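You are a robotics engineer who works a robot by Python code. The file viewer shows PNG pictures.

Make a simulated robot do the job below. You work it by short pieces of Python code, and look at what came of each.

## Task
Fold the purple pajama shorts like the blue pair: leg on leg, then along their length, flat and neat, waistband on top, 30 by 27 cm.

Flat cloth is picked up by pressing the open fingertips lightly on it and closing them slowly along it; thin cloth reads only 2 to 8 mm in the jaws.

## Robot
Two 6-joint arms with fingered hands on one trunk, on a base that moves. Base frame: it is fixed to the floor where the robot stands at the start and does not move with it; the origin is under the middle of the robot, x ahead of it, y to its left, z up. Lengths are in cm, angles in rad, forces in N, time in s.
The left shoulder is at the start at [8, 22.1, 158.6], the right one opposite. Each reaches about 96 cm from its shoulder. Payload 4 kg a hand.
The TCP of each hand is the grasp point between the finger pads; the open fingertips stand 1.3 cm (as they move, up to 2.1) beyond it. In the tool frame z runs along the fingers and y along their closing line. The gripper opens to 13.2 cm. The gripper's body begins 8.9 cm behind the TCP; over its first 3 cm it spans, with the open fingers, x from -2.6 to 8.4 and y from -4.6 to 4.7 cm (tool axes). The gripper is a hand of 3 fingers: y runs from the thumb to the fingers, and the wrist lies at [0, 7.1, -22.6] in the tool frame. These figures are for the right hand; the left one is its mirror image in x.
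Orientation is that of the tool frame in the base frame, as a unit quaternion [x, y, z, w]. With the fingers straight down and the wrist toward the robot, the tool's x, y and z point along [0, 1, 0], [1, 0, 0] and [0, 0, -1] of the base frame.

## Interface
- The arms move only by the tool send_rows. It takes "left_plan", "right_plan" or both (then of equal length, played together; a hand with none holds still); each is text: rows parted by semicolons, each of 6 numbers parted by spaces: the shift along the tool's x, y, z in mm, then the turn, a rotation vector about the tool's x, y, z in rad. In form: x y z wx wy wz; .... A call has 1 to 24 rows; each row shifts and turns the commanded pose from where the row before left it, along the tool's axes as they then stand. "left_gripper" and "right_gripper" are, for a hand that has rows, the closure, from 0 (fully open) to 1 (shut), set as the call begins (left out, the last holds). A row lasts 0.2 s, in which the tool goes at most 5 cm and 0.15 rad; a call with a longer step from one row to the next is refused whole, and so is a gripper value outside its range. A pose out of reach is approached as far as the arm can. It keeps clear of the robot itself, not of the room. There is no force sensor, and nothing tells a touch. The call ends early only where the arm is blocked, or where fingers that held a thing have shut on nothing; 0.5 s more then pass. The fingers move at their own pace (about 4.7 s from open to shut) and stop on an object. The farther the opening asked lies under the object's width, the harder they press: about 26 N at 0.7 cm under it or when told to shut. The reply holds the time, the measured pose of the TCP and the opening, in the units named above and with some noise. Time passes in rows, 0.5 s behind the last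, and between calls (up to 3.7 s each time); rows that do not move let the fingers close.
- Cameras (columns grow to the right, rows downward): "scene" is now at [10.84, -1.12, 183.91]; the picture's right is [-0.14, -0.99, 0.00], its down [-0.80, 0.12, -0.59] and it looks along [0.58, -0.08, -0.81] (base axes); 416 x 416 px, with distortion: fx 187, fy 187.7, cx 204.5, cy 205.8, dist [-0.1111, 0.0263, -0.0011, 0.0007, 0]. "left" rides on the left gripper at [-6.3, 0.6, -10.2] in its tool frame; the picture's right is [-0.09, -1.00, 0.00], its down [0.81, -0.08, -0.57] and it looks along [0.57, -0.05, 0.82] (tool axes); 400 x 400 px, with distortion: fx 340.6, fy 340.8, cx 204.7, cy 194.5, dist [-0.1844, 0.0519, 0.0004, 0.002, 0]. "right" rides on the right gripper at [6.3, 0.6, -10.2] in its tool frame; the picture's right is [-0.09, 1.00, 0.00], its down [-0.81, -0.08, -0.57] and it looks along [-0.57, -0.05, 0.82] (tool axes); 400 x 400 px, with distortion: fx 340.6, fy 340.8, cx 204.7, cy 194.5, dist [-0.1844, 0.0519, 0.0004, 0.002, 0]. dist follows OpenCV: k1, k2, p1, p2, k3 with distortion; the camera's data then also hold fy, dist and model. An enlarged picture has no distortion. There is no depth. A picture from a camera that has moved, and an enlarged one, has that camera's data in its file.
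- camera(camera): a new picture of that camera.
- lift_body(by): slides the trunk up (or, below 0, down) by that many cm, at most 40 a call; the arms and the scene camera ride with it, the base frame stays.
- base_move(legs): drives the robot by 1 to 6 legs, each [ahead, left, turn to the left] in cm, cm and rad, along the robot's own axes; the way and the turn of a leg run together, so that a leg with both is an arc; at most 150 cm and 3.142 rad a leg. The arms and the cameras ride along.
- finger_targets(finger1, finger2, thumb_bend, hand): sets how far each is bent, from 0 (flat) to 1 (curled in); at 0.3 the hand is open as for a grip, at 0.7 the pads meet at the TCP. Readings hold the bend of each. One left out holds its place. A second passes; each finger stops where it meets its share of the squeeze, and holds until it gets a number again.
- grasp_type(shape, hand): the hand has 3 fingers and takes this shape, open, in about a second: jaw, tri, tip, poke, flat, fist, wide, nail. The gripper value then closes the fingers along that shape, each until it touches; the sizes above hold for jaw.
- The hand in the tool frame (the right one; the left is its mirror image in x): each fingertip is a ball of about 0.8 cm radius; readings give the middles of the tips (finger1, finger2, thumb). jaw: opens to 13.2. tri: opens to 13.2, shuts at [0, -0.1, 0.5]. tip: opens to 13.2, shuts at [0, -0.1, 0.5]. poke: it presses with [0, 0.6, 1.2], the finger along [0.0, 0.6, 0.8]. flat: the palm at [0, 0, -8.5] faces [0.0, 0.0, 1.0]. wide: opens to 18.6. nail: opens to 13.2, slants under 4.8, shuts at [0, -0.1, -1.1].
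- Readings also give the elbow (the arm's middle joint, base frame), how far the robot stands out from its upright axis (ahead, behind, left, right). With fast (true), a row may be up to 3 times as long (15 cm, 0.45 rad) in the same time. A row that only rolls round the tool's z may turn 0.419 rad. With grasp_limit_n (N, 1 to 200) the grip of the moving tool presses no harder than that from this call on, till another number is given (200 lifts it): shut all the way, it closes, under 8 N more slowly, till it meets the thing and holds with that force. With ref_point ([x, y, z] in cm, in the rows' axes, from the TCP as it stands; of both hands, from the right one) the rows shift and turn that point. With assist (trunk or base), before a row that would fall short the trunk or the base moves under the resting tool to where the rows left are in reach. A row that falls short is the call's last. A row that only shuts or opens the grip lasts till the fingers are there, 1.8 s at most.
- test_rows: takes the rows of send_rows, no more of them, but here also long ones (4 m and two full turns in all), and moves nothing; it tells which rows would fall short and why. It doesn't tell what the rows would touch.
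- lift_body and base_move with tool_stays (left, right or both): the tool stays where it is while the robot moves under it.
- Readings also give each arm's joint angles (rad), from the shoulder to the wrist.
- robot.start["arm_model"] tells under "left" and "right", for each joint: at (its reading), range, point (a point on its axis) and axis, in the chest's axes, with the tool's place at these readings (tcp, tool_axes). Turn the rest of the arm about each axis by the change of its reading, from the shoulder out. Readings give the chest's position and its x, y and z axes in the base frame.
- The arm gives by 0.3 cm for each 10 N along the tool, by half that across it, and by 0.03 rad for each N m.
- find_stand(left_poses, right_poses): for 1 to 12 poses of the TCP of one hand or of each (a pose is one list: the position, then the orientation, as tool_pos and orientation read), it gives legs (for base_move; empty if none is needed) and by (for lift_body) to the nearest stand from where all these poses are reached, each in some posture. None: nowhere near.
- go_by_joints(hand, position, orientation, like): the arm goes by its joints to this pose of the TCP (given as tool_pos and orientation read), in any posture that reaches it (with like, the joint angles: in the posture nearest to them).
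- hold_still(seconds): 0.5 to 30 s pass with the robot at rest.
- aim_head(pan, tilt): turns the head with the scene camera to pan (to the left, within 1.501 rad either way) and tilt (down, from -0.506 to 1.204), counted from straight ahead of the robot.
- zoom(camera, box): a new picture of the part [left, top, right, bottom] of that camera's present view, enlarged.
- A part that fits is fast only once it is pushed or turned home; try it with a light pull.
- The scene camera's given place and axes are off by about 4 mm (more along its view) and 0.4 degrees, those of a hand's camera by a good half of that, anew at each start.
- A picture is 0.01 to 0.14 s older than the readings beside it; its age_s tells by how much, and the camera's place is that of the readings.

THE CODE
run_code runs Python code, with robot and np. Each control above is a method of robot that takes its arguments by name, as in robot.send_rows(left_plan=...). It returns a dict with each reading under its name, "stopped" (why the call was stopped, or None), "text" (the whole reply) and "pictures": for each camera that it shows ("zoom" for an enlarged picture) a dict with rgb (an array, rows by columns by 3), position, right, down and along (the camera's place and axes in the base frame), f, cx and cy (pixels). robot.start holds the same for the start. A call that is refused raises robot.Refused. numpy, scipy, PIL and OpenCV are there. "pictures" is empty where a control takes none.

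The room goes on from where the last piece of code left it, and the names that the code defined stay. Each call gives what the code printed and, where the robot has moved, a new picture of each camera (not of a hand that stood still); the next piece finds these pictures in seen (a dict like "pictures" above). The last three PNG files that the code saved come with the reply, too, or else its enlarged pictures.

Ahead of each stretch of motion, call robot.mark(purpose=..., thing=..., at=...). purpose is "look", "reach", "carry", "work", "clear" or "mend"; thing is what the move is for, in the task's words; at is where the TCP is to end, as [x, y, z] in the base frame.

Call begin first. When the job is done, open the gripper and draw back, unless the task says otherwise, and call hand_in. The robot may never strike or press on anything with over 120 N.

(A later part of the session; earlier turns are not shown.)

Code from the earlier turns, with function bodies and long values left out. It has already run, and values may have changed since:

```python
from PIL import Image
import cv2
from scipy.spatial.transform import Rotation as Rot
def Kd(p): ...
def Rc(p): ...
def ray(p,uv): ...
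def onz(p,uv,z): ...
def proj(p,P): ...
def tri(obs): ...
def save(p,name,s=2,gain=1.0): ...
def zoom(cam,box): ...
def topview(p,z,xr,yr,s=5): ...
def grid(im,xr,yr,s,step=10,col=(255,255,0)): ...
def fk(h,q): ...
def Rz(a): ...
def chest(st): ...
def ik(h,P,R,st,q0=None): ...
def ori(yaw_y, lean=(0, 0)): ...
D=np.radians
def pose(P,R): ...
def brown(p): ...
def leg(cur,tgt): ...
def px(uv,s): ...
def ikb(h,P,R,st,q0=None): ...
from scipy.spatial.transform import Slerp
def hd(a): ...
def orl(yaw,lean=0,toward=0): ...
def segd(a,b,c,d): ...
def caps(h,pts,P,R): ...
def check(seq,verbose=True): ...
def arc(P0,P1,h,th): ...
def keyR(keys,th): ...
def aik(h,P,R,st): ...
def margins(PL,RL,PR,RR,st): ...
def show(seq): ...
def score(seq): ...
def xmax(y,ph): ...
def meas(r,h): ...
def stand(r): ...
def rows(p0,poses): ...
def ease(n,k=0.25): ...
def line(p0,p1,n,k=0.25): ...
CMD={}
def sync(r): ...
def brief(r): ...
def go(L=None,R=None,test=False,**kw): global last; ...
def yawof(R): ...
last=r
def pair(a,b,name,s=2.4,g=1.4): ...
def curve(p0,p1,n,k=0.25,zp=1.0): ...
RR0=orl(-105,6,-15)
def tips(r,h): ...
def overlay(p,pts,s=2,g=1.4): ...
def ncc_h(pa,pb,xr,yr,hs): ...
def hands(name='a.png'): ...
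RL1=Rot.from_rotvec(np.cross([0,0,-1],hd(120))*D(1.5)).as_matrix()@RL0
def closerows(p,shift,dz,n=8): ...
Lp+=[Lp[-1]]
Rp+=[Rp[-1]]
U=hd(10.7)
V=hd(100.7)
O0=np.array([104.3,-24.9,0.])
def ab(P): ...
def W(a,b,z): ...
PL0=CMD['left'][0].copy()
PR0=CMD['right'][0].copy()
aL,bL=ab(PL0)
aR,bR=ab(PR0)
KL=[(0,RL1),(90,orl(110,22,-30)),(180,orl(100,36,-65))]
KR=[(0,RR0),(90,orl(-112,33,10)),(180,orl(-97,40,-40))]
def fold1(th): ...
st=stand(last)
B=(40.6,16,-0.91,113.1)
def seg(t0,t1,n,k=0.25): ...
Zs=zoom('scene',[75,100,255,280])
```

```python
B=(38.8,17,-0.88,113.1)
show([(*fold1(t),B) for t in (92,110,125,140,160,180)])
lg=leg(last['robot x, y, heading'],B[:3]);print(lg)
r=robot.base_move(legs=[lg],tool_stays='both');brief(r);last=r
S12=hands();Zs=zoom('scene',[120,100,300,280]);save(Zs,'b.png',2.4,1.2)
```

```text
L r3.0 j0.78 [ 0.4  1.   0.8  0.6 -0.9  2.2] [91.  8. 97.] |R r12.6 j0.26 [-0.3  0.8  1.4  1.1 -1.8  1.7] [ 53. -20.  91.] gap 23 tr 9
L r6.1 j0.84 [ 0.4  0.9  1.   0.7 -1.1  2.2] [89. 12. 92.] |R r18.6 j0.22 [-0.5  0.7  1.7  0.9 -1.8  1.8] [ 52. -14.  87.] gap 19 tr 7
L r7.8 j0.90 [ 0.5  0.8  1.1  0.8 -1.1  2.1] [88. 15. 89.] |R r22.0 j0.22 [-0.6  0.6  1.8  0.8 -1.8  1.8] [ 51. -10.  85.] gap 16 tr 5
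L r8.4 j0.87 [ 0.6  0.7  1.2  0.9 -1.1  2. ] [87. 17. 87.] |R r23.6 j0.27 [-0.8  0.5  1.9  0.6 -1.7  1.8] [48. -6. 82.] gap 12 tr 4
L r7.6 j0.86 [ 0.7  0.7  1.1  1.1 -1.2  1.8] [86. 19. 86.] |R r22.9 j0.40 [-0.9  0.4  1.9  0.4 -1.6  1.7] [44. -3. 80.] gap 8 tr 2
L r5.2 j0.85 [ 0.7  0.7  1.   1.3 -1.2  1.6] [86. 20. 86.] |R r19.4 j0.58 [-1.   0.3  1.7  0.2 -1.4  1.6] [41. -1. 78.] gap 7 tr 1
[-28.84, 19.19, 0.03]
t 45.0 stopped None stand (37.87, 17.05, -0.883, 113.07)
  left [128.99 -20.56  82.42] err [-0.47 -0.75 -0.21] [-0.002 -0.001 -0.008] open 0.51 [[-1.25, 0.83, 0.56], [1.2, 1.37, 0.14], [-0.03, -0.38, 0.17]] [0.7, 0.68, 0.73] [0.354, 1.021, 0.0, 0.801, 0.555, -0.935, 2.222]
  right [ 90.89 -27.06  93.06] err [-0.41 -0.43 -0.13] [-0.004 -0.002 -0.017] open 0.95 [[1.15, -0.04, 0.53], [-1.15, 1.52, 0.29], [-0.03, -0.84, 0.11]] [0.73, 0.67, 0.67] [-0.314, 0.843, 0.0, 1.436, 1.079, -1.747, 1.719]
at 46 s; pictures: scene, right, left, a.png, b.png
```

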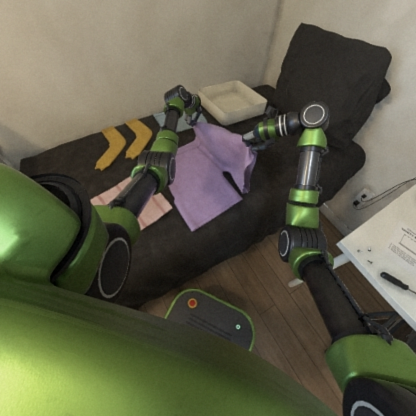

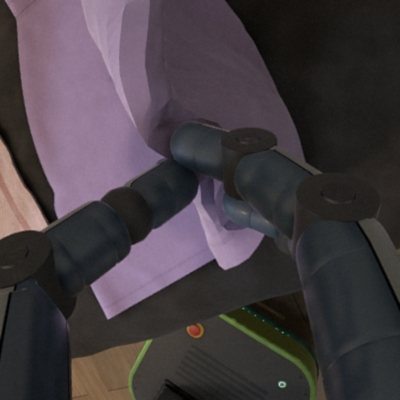

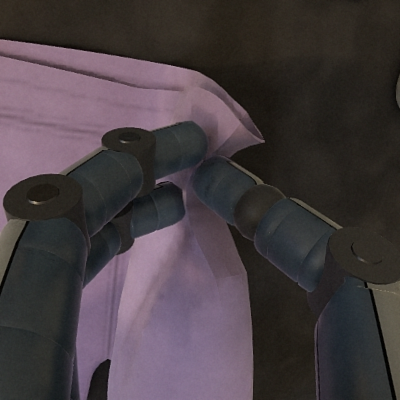

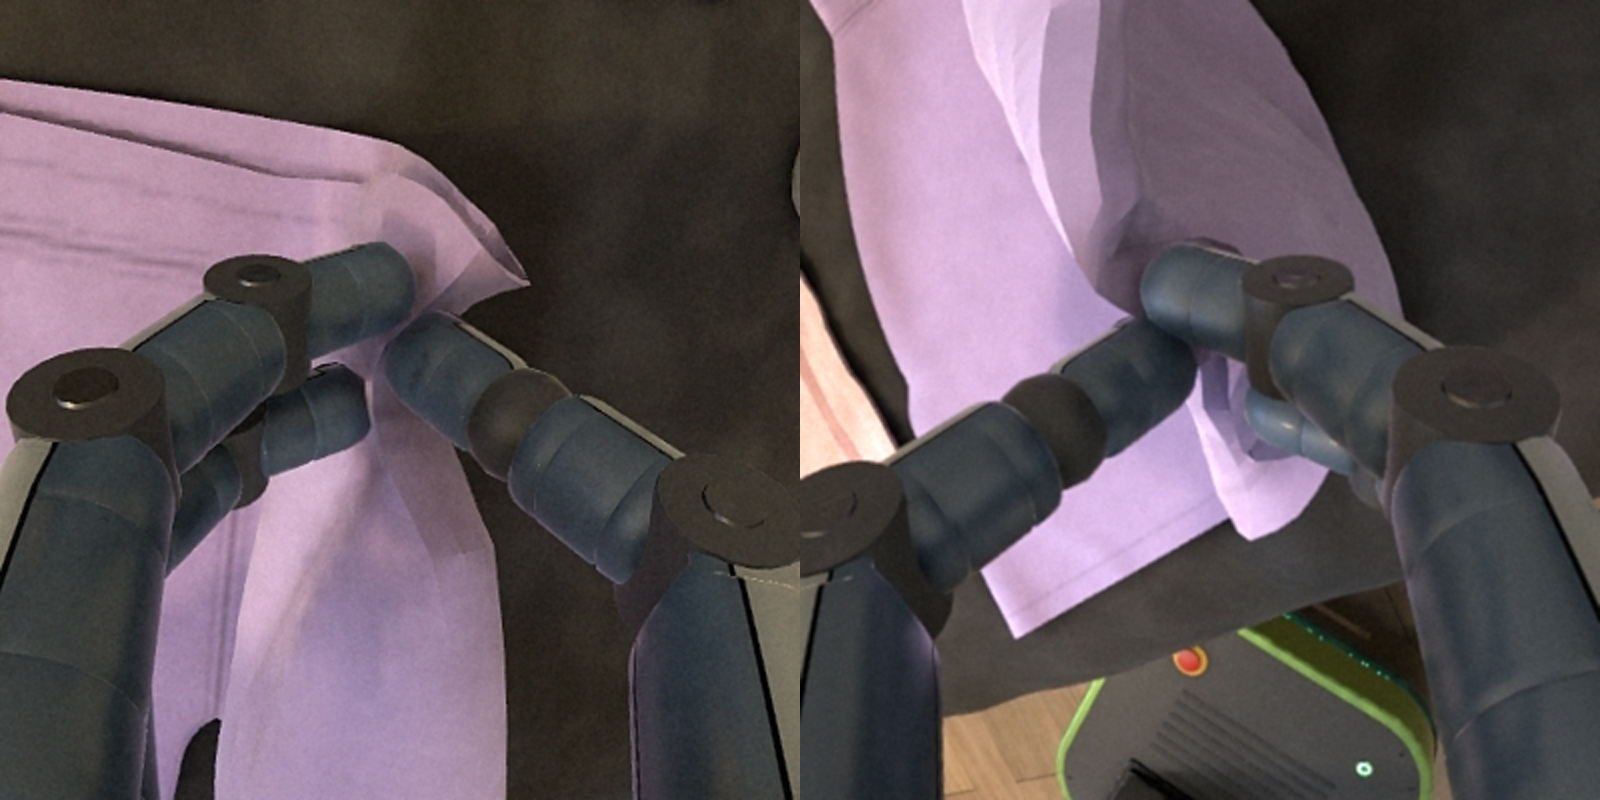

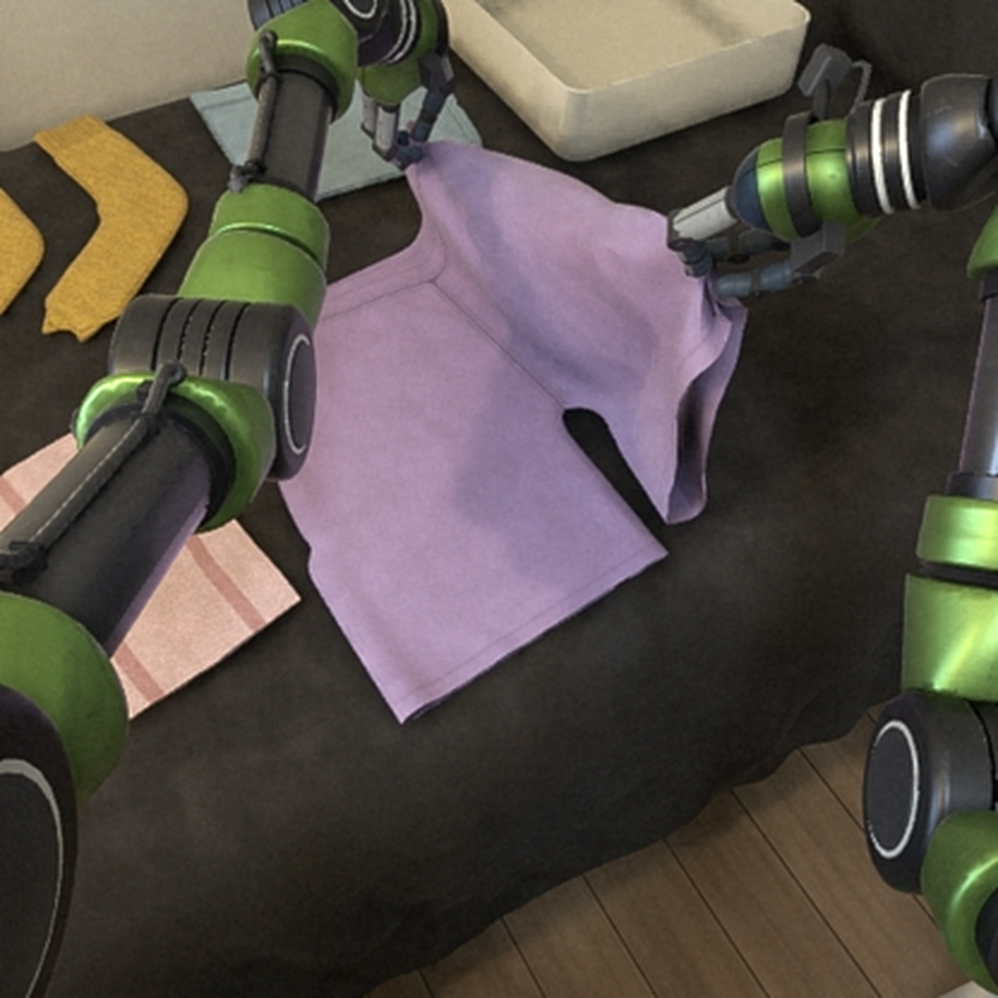

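```python
def sync(r):
    for h in('left','right'):
        P,R=meas(r,h);CMD[h]=(P+[0,0,0.12],R)
sync(last);st=stand(last)
for nm,uv,z_ in[('HLo',(402,723),67.5),('HLi',(667,553),67.1),('CR',(563,412),67),('seam',(432,281),67.2),('towNR',(301,600),67.3)]:
    print(nm,onz(Zs,px(uv,2.4),z_).round(1))
print('HLo right cam',onz(S12['right'],px((216,638),2),67.5).round(1))
def seg(t0,t1,n,k=0.25):
    a=fold1(t0);eL=CMD['left'][0]-a[0];eR=CMD['right'][0]-a[2];Lp=[];Rp=[]
    for s in ease(n,k):
        s=min(s,1);p=fold1(t0+(t1-t0)*s);Lp.append((p[0]+eL*(1-s),p[1]));Rp.append((p[2]+eR*(1-s),p[3]))
    return Lp,Rp
t=go(*seg(92,180,20),test=True)
if 'every row is in reach' in t['text']:
    r=go(*seg(92,158,14))
    S13=hands();Zs=zoom('scene',[120,100,300,280]);save(Zs,'b.png',2.4,1.2)
```

```text
HLo [78.9  2.6 67.5]
HLi [ 84.4 -24.9  67.1]
CR [103.  -24.4  67. ]
seam [125.5 -20.3  67.2]
towNR [93.2  6.  67.3]
HLo right cam [79.4  2.9 67.5]
every row is in reach
left fingertips at the last pose, as now bent (base frame): [[127.6, -3.4, 68.9], [125.2, -3.3, 68.6], [126.5, -4.5, 69.8]]
right fingertips at the last pose, as now bent (base frame): [[87.6, -0.5, 70.0], [85.2, -1.8, 69.3], [86.6, 0.5, 69.3]]
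t 48.8 stopped None stand (37.88, 17.04, -0.883, 113.08)
  left [126.66  -5.26  74.8 ] err [-0.06  0.01 -0.04] [-0.001 -0.003 -0.001] open 0.51 [[-1.25, 0.83, 0.56], [1.2, 1.37, 0.14], [-0.03, -0.38, 0.17]] [0.7, 0.68, 0.73] [0.649, 0.663, 0.0, 1.155, 1.072, -1.154, 1.836]
  right [86.7  -2.39 78.75] err [-0.01 -0.04 -0.06] [-0.001  0.001 -0.   ] open 0.95 [[1.15, -0.05, 0.52], [-1.15, 1.52, 0.29], [-0.03, -0.84, 0.11]] [0.73, 0.67, 0.67] [-0.899, 0.398, 0.0, 1.857, 0.384, -1.621, 1.712]
at 49 s; pictures: scene, right, left, a.png, b.png
```

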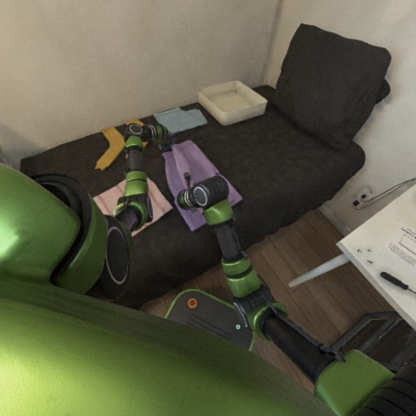

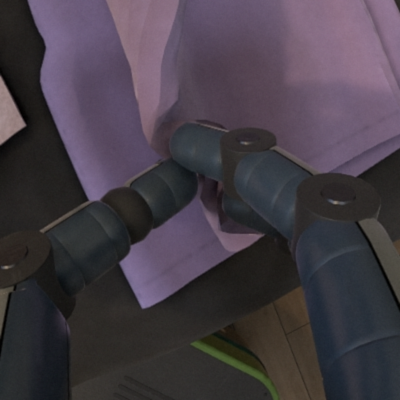

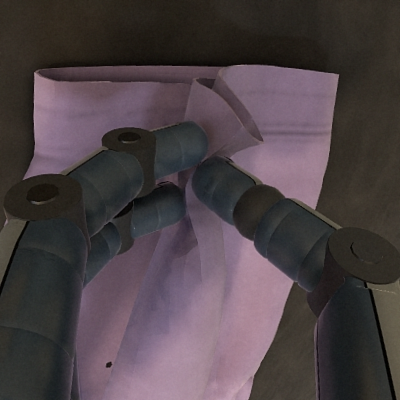

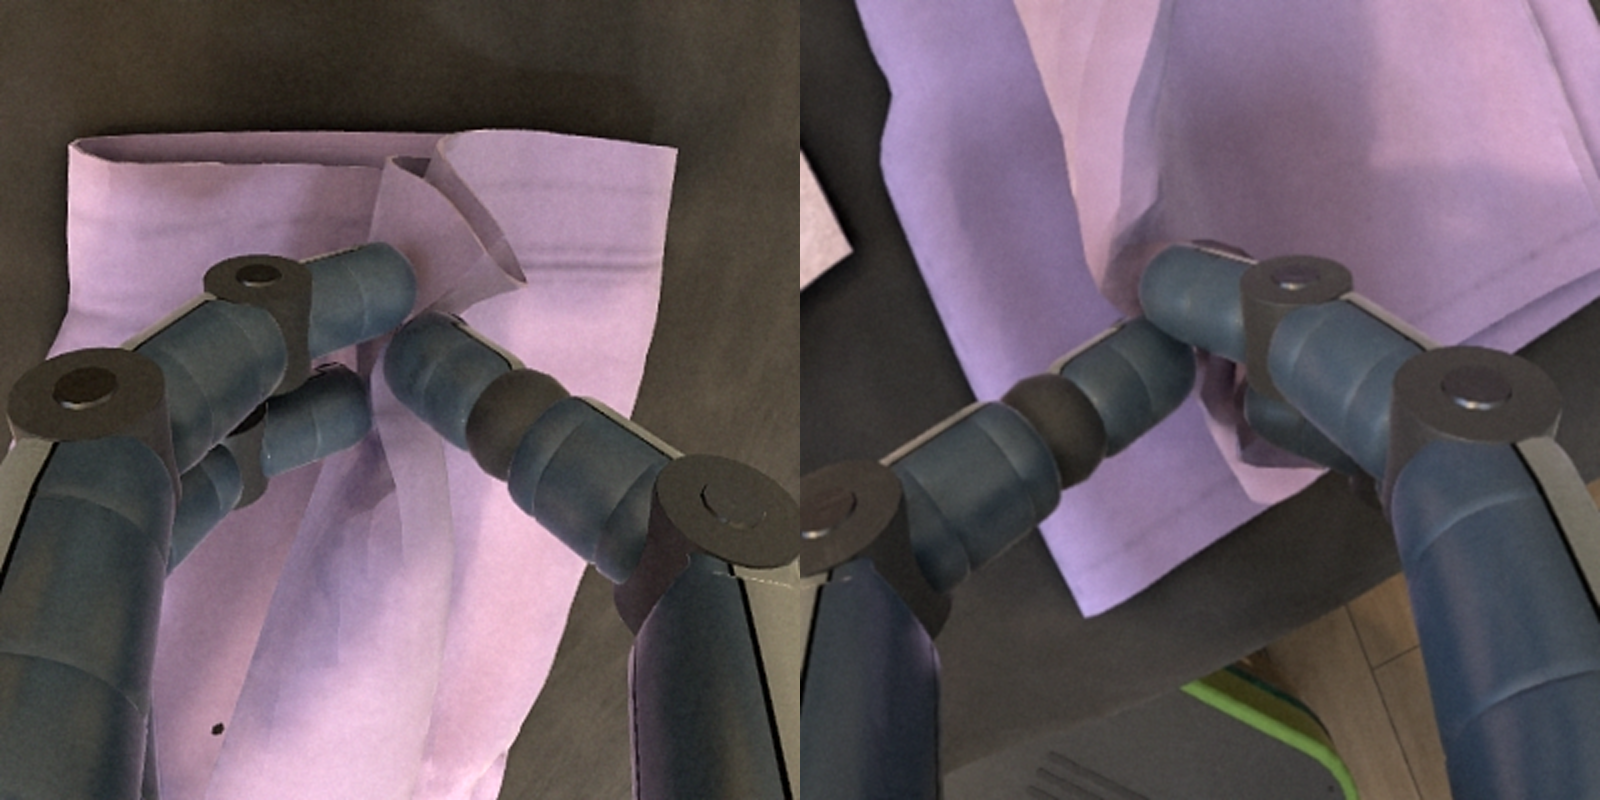

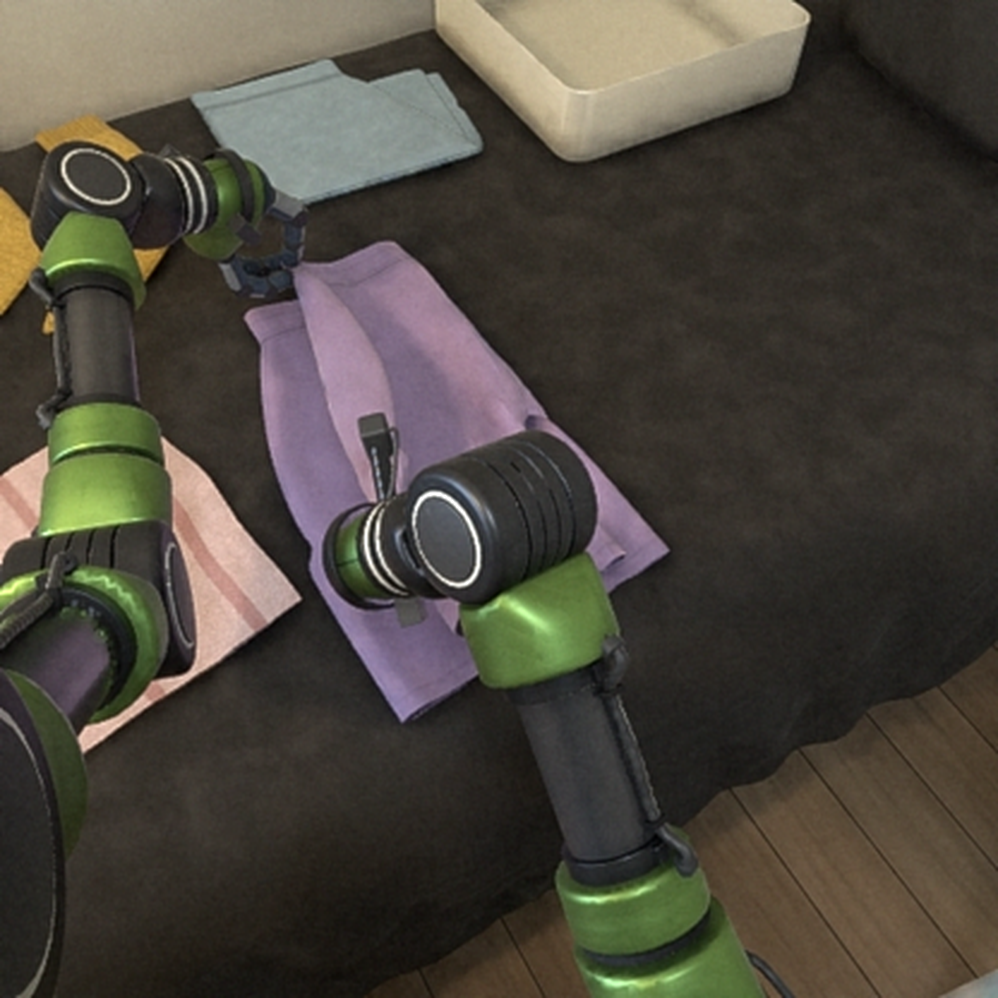

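```python
Zq=zoom('scene',[190,160,260,230]);save(Zq,'a.png',2.4,1.3)
def abview(p,z,ar=(-32,40),br=(-14,42),s=12,g=1.4,step=5):
    aa=np.arange(ar[1],ar[0],-1/s);bb=np.arange(br[1],br[0],-1/s);Aa,Bb=np.meshgrid(aa,bb,indexing='ij')
    P=O0+Aa[...,None]*U+Bb[...,None]*V+np.array([0,0,z]);uv=proj(p,P.reshape(-1,3)).reshape(len(aa),len(bb),2).astype(np.float32)
    c=(P-np.array(p['position']))@Rc(p).T;bad=(c[...,2]<0)|(np.hypot(c[...,0],c[...,1])>1.9*c[...,2]);uv[bad]=-10
    im=np.clip(cv2.remap(p['rgb'],uv[...,0],uv[...,1],cv2.INTER_CUBIC)*g,0,255).astype(np.uint8)
    return grid(im,ar,br,s,step)
Image.fromarray(np.hstack([abview(Zs,67.5),abview(S13['right'],67.5)])).save('b.png')
print(ab(onz(Zs,px((624,555),2.4),68)),ab(onz(Zs,px((667,553),2.4),67.2)),ab(onz(Zs,px((402,723),2.4),67.5)))
print(ab(last['left_tool_pos']),ab(last['right_tool_pos']))
for uv,z_ in(((70,143),67.8),((677,149),68.5)):print(ab(onz(S13['left'],px(uv,2),z_)))
```

```text
[-17.91143181   7.47117519] [-19.58506756   3.80489795] [-19.81048386  31.84130162]
[25.61771446 15.1470098 ] [-13.11462971  25.38634648]
[28.68051294 19.8269927 ]
[28.98522511  0.65502037]
at 49 s; pictures: a.png, b.png
```

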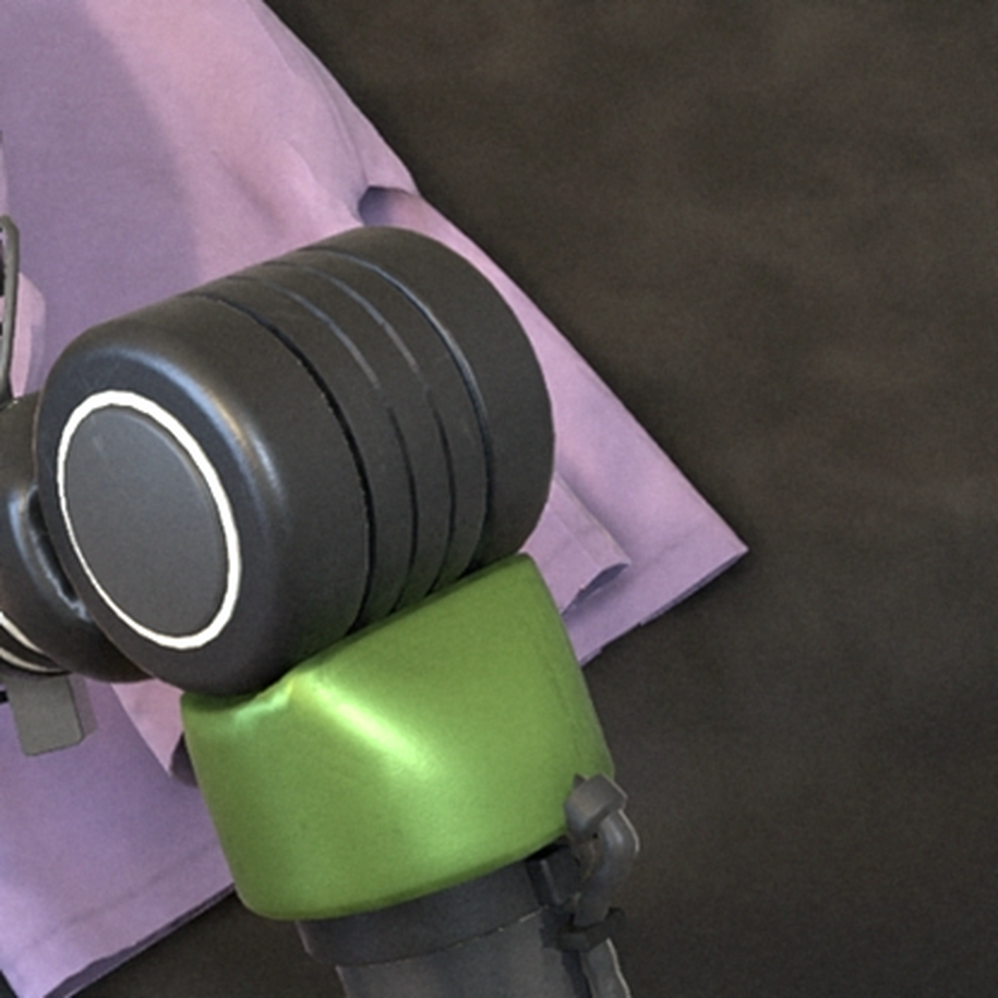

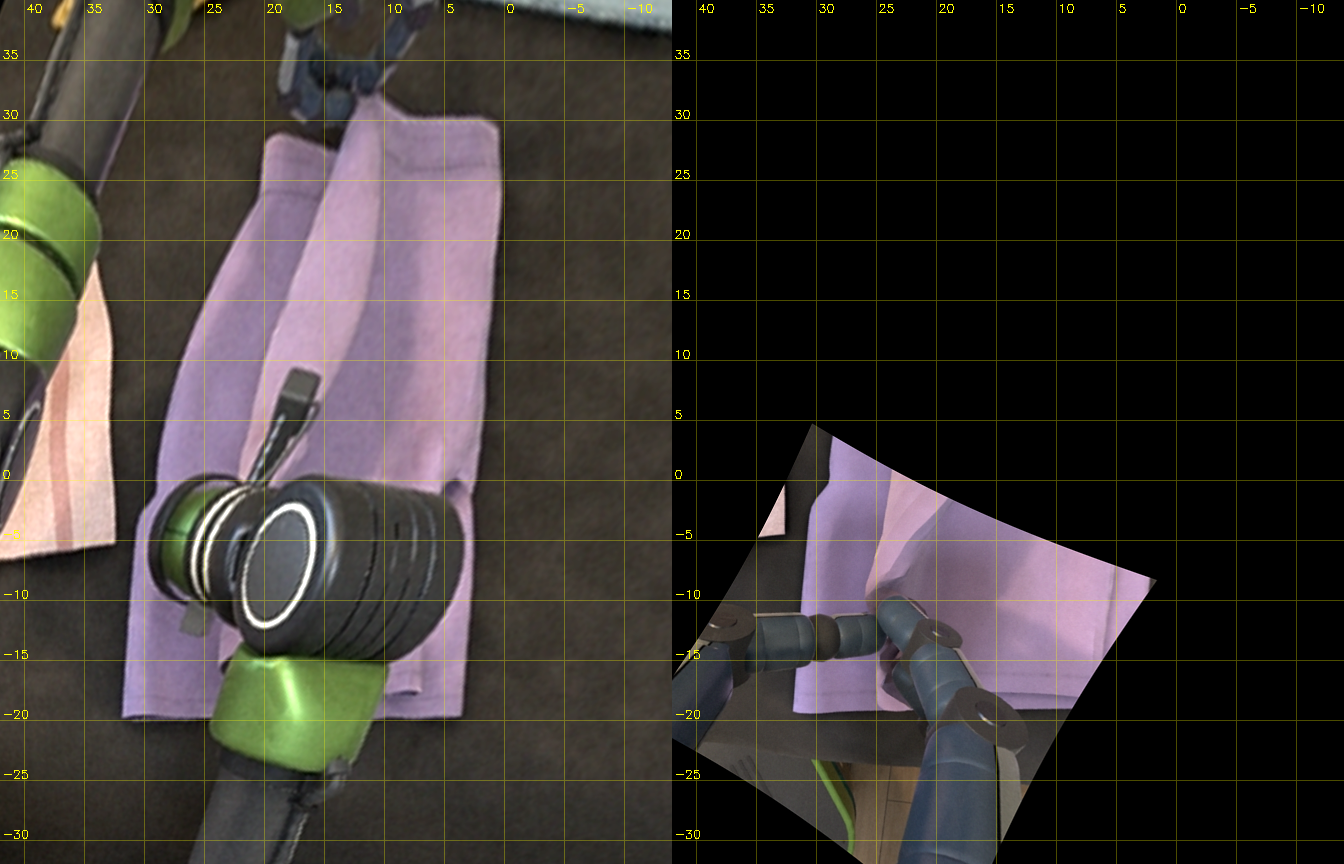

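```python
robot.mark(purpose='mend',thing='right leg of the purple pajama shorts',at=W(aR,3.5,93.6).tolist())
Lp,Rp=seg(158,97,12)
ss=ease(12);Rp=[(p+np.array([0,0,0.7*s]),R) for (p,R),s in zip(Rp,ss)]
r=go(Lp,Rp)
print(ab(last['left_tool_pos']),ab(last['right_tool_pos']))
S14=hands();Zs=zoom('scene',[120,100,300,280]);save(Zs,'b.png',2.4,1.2)
```

```text
t 51.9 stopped None stand (37.88, 17.04, -0.883, 113.07)
  left [129.17 -18.39  82.51] err [-0.03  0.   -0.1 ] [-0.006 -0.001 -0.   ] open 0.51 [[-1.25, 0.83, 0.56], [1.2, 1.37, 0.14], [-0.03, -0.38, 0.17]] [0.7, 0.68, 0.74] [0.389, 0.972, 0.0, 0.894, 0.59, -0.981, 2.208]
  right [ 90.84 -24.22  93.68] err [-0.01  0.04 -0.12] [ 0.001 -0.     0.002] open 0.97 [[1.22, -0.05, 0.48], [-1.15, 1.52, 0.29], [-0.03, -0.84, 0.11]] [0.73, 0.67, 0.67] [-0.36, 0.827, 0.0, 1.503, 1.049, -1.77, 1.752]
[25.64626992  1.77928058] [-13.09971494   3.16724934]
at 53 s; pictures: scene, right, left, a.png, b.png
```

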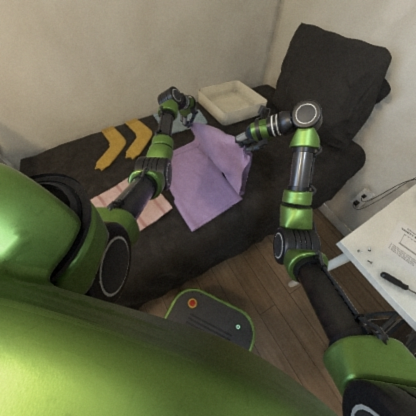

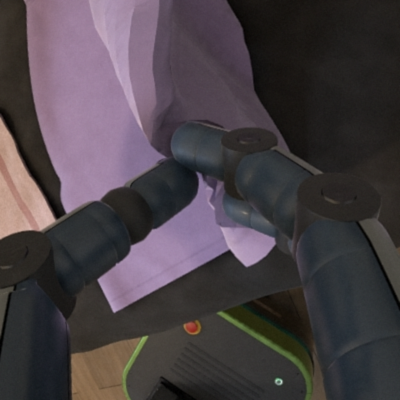

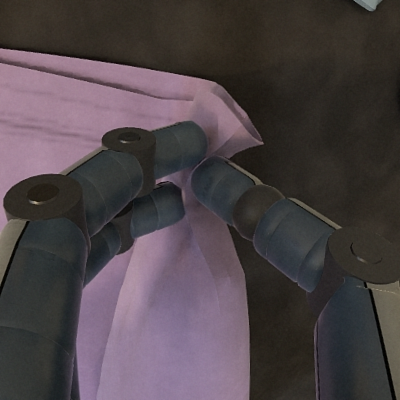

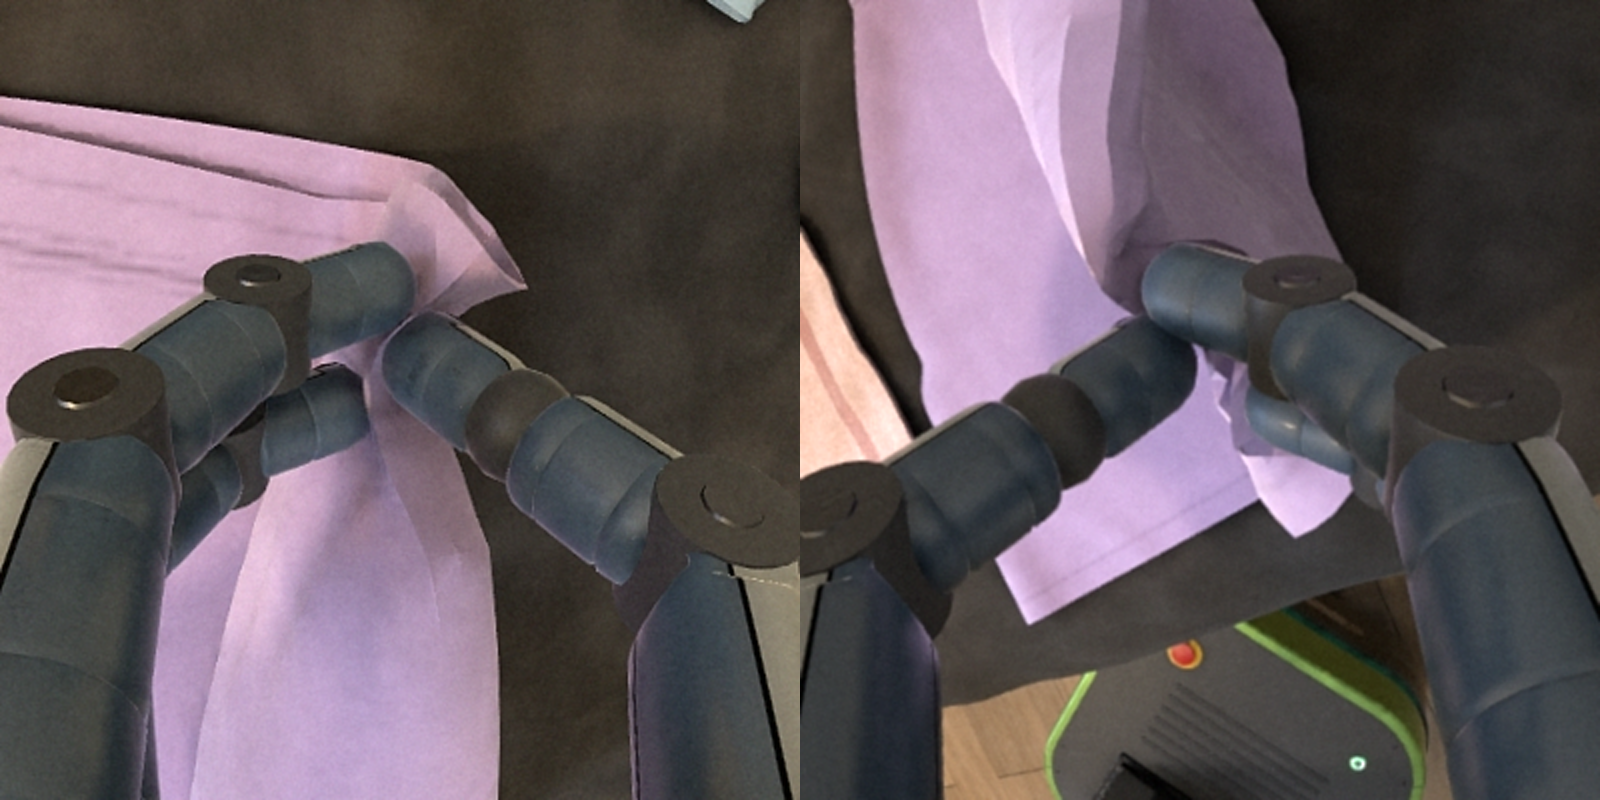

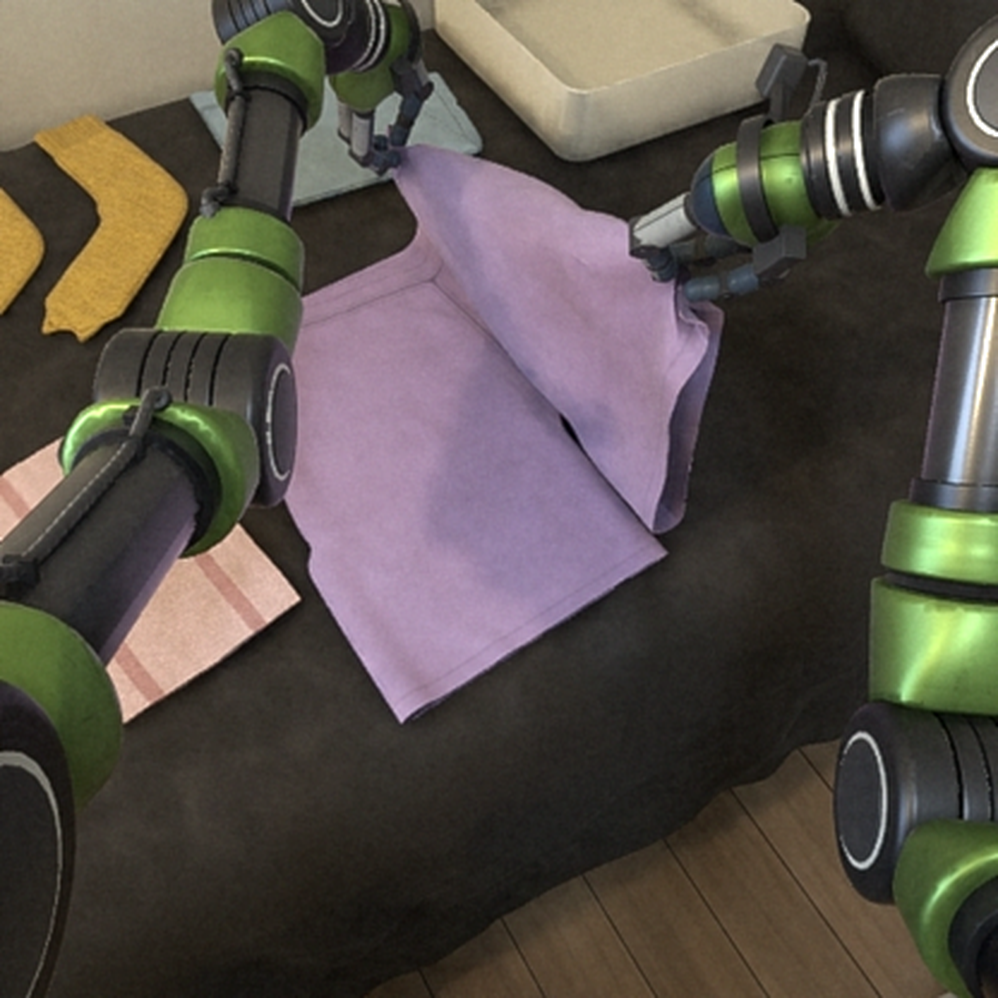

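```python
pL=(CMD['left'][0].copy(),CMD['left'][1]);pR=(CMD['right'][0].copy(),CMD['right'][1])
eL=(W(aL,16.0,70.6),orl(100,50,-72));eR=(W(aR,26.8,70.4),orl(-92,46,-50))
def lay(s):
    out=[]
    for p,e,bl in((pL,eL,1.3),(pR,eR,1.5)):
        n=(V+np.array([0,0,1]))/np.sqrt(2)
        P=p[0]+(e[0]-p[0])*s+n*bl*np.sin(np.pi*s**1.6)
        out+=[P,Slerp([0,1],Rot.from_matrix([p[1],e[1]]))(min(s,1)).as_matrix()]
    return out
show([(*lay(s),st) for s in(0,.2,.4,.6,.8,1)])
def layrows(s0,s1,n):
    ps=[lay(s0+(s1-s0)*s) for s in ease(n)];return [(p[0],p[1]) for p in ps],[(p[2],p[3]) for p in ps]
t=go(*layrows(0,1,16),test=True)
if 'every row is in reach' in t['text']:
    robot.mark(purpose='work',thing='lay the right leg of the purple pajama shorts on the left',at=eR[0].tolist())
    r=go(*layrows(0,0.82,14))
    print(ab(last['left_tool_pos']),ab(last['right_tool_pos']))
    S15=hands();Zs=zoom('scene',[140,120,270,250]);save(Zs,'b.png',2.4,1.2)
    Image.fromarray(abview(Zs,67.5)).save('c.png')
```

```text
L r3.2 j0.80 [ 0.4  1.   0.8  0.6 -1.   2.2] [90.  9. 96.] |R r13.6 j0.25 [-0.4  0.8  1.5  1.  -1.8  1.7] [ 53. -18.  91.] gap 22 tr 8
L r4.9 j0.83 [ 0.5  0.9  1.   0.8 -1.   2.1] [89. 12. 92.] |R r17.1 j0.24 [-0.5  0.7  1.6  0.9 -1.8  1.7] [ 51. -14.  87.] gap 20 tr 7
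L r5.8 j0.86 [ 0.5  0.8  1.   1.  -1.   1.9] [88. 15. 89.] |R r19.6 j0.25 [-0.6  0.6  1.7  0.6 -1.8  1.7] [49. -9. 84.] gap 17 tr 5
L r5.9 j0.90 [ 0.6  0.7  1.   1.2 -1.1  1.8] [87. 18. 88.] |R r20.7 j0.30 [-0.8  0.5  1.8  0.4 -1.7  1.6] [47. -5. 82.] gap 13 tr 4
L r4.7 j0.89 [ 0.7  0.7  0.9  1.4 -1.1  1.6] [87. 20. 87.] |R r20.0 j0.40 [-0.9  0.4  1.7  0.2 -1.6  1.6] [44. -2. 80.] gap 9 tr 2
L r2.4 j0.80 [ 0.7  0.7  0.7  1.6 -1.2  1.3] [88. 21. 88.] |R r17.3 j0.52 [-1.1  0.4  1.6  0.  -1.5  1.6] [42. -0. 79.] gap 6 tr -0
every row is in reach
left fingertips at the last pose, as now bent (base frame): [[127.7, -4.1, 69.7], [125.3, -4.0, 69.3], [126.6, -4.8, 70.7]]
right fingertips at the last pose, as now bent (base frame): [[87.7, -1.1, 70.5], [85.3, -2.6, 70.3], [86.7, -0.3, 69.7]]
t 57.4 stopped None stand (37.88, 17.04, -0.883, 113.08)
  left [126.87  -6.2   73.35] err [-0.03  0.05 -0.11] [0.004 0.003 0.004] open 0.49 [[-1.25, 0.83, 0.56], [1.2, 1.37, 0.14], [0.0, -0.34, 0.24]] [0.7, 0.68, 0.74] [0.693, 0.661, 0.0, 0.993, 1.414, -1.122, 1.588]
  right [87.07 -4.4  75.28] err [-0.03 -0.   -0.13] [-0.001 -0.003 -0.001] open 0.95 [[1.22, -0.1, 0.48], [-1.15, 1.52, 0.29], [-0.03, -0.84, 0.11]] [0.73, 0.67, 0.67] [-0.941, 0.384, 0.0, 1.768, 0.195, -1.606, 1.593]
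[25.64953653 14.18436379] [-13.12425287  23.34259811]
at 58 s; pictures: scene, right, left, a.png, b.png, c.png
```

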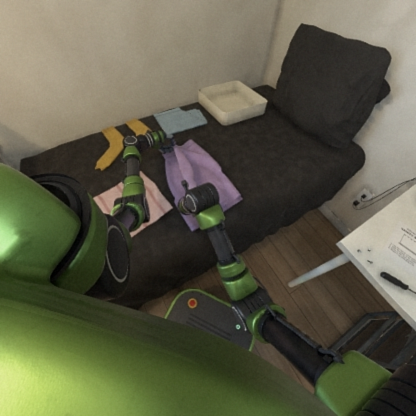

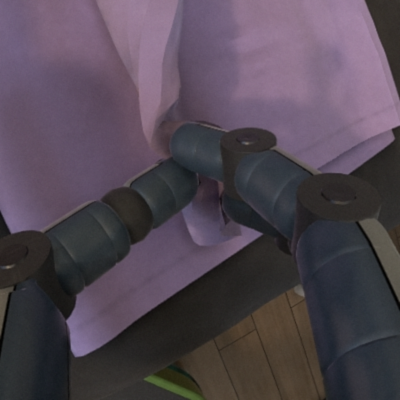

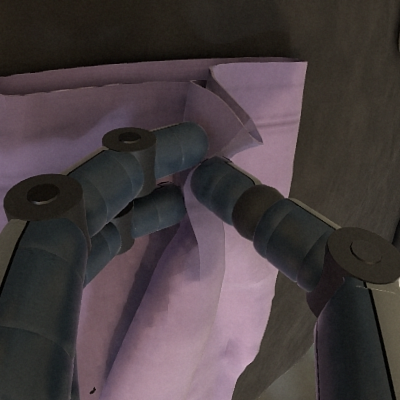

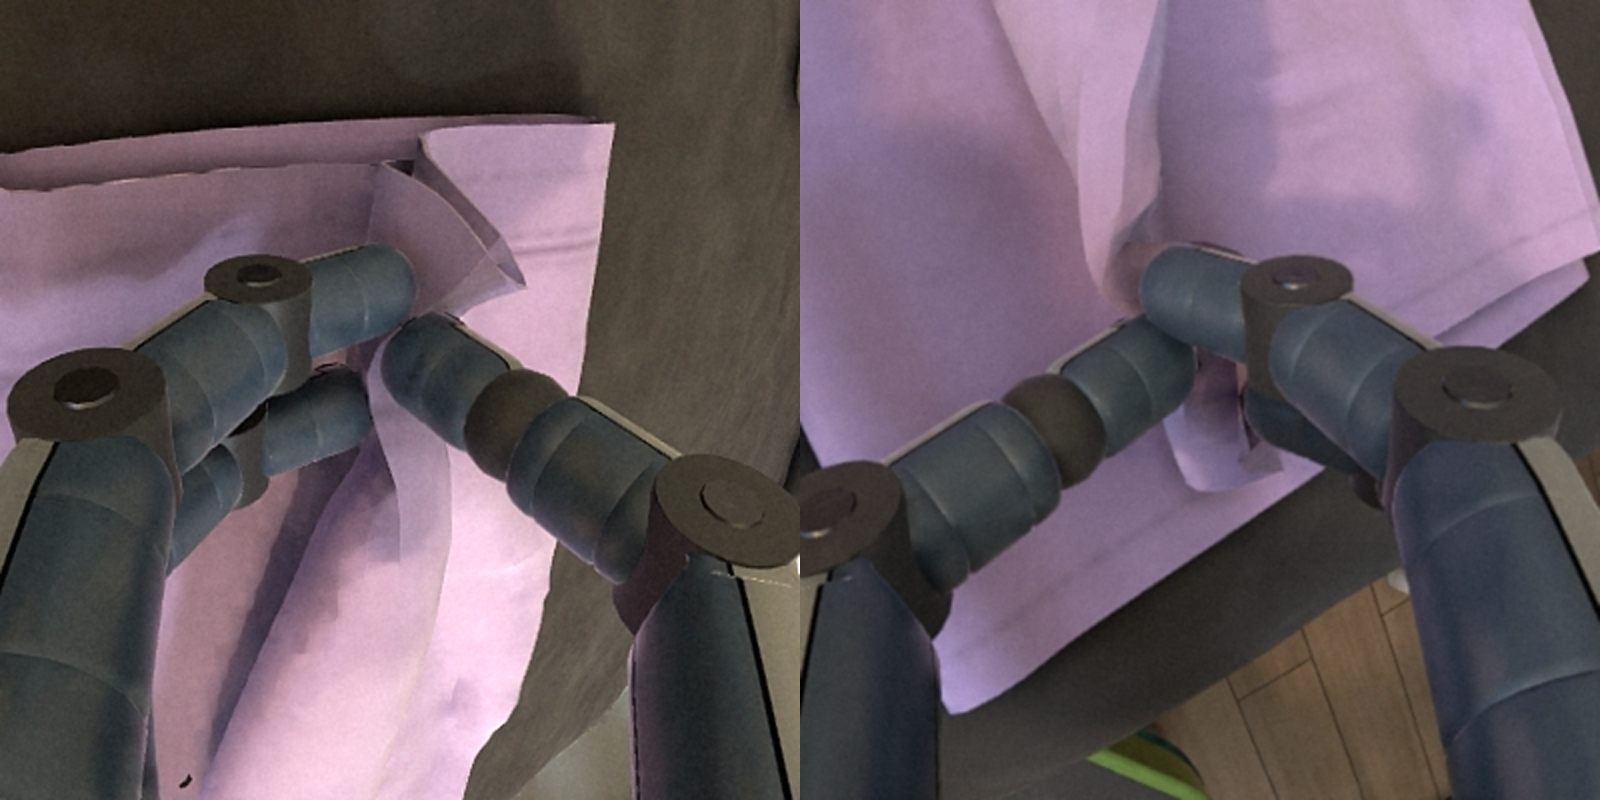

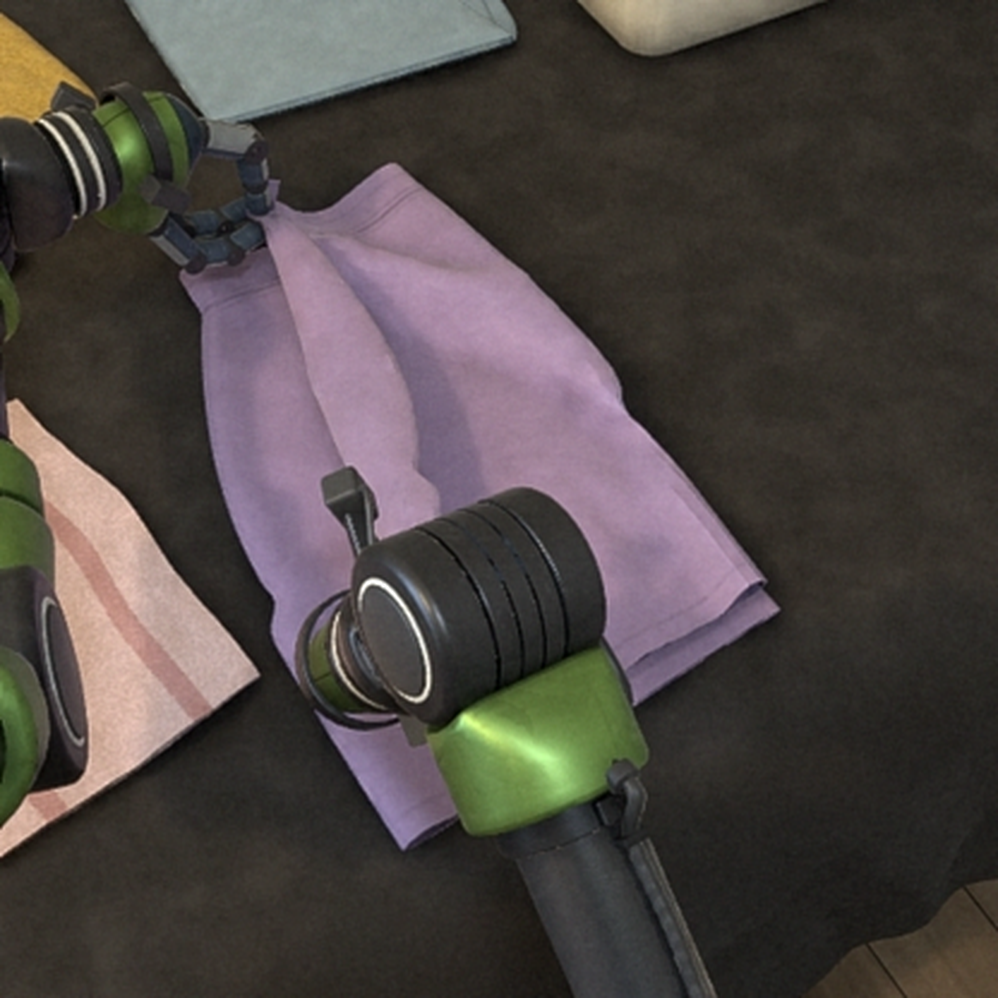

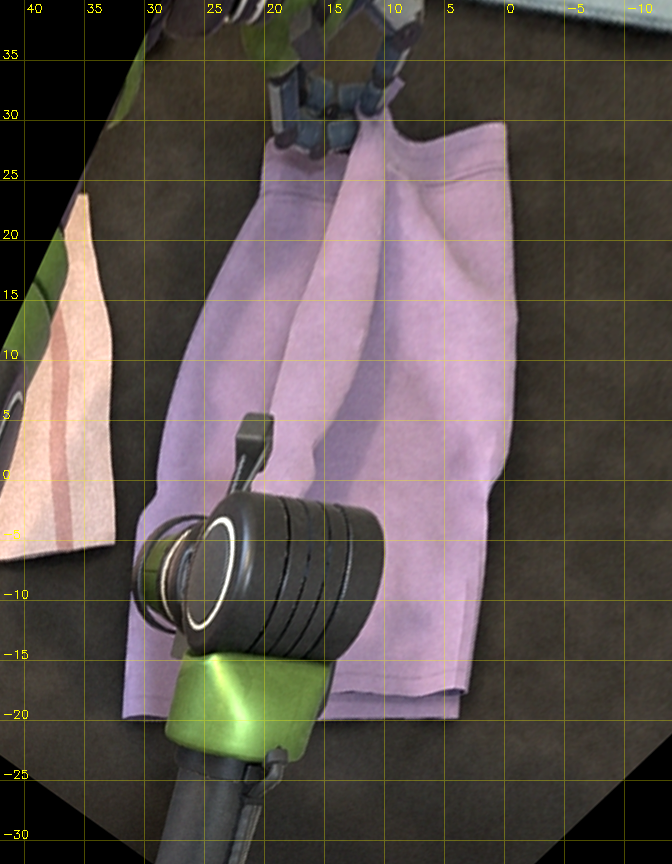

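```python
eR=(W(aR-0.6,26.8,70.2),eR[1]);eL=(W(aL,16.2,70.5),eL[1])
r=go(line(CMD['left'],eL,5),line(CMD['right'],eR,5))
print(tips(last,'left').round(2),tips(last,'right').round(2))
S16=hands();Zs=zoom('scene',[140,120,270,250]);save(Zs,'b.png',2.4,1.2)
Image.fromarray(abview(Zs,67.5)).save('c.png')
```

```text
t 59.4 stopped None stand (37.88, 17.04, -0.883, 113.08)
  left [126.47  -4.2   70.44] err [-0.05  0.02 -0.06] [-0.     0.001  0.002] open 0.49 [[-1.25, 0.83, 0.56], [1.2, 1.37, 0.14], [0.0, -0.34, 0.24]] [0.7, 0.68, 0.74] [0.749, 0.681, 0.0, 0.812, 1.597, -1.211, 1.379]
  right [85.81 -1.08 70.12] err [-0.06  0.03 -0.08] [ 0.003 -0.002 -0.003] open 0.95 [[1.22, -0.1, 0.48], [-1.15, 1.52, 0.29], [-0.03, -0.84, 0.11]] [0.73, 0.67, 0.67] [-1.063, 0.323, 0.0, 1.684, 0.023, -1.497, 1.609]
[[127.76  -3.79  69.58]
 [125.25  -3.68  69.18]
 [126.55  -4.6   70.54]] [[87.11 -1.12 70.32]
 [84.67 -2.63 70.17]
 [85.99 -0.45 69.58]]
at 60 s; pictures: scene, right, left, a.png, b.png, c.png
```

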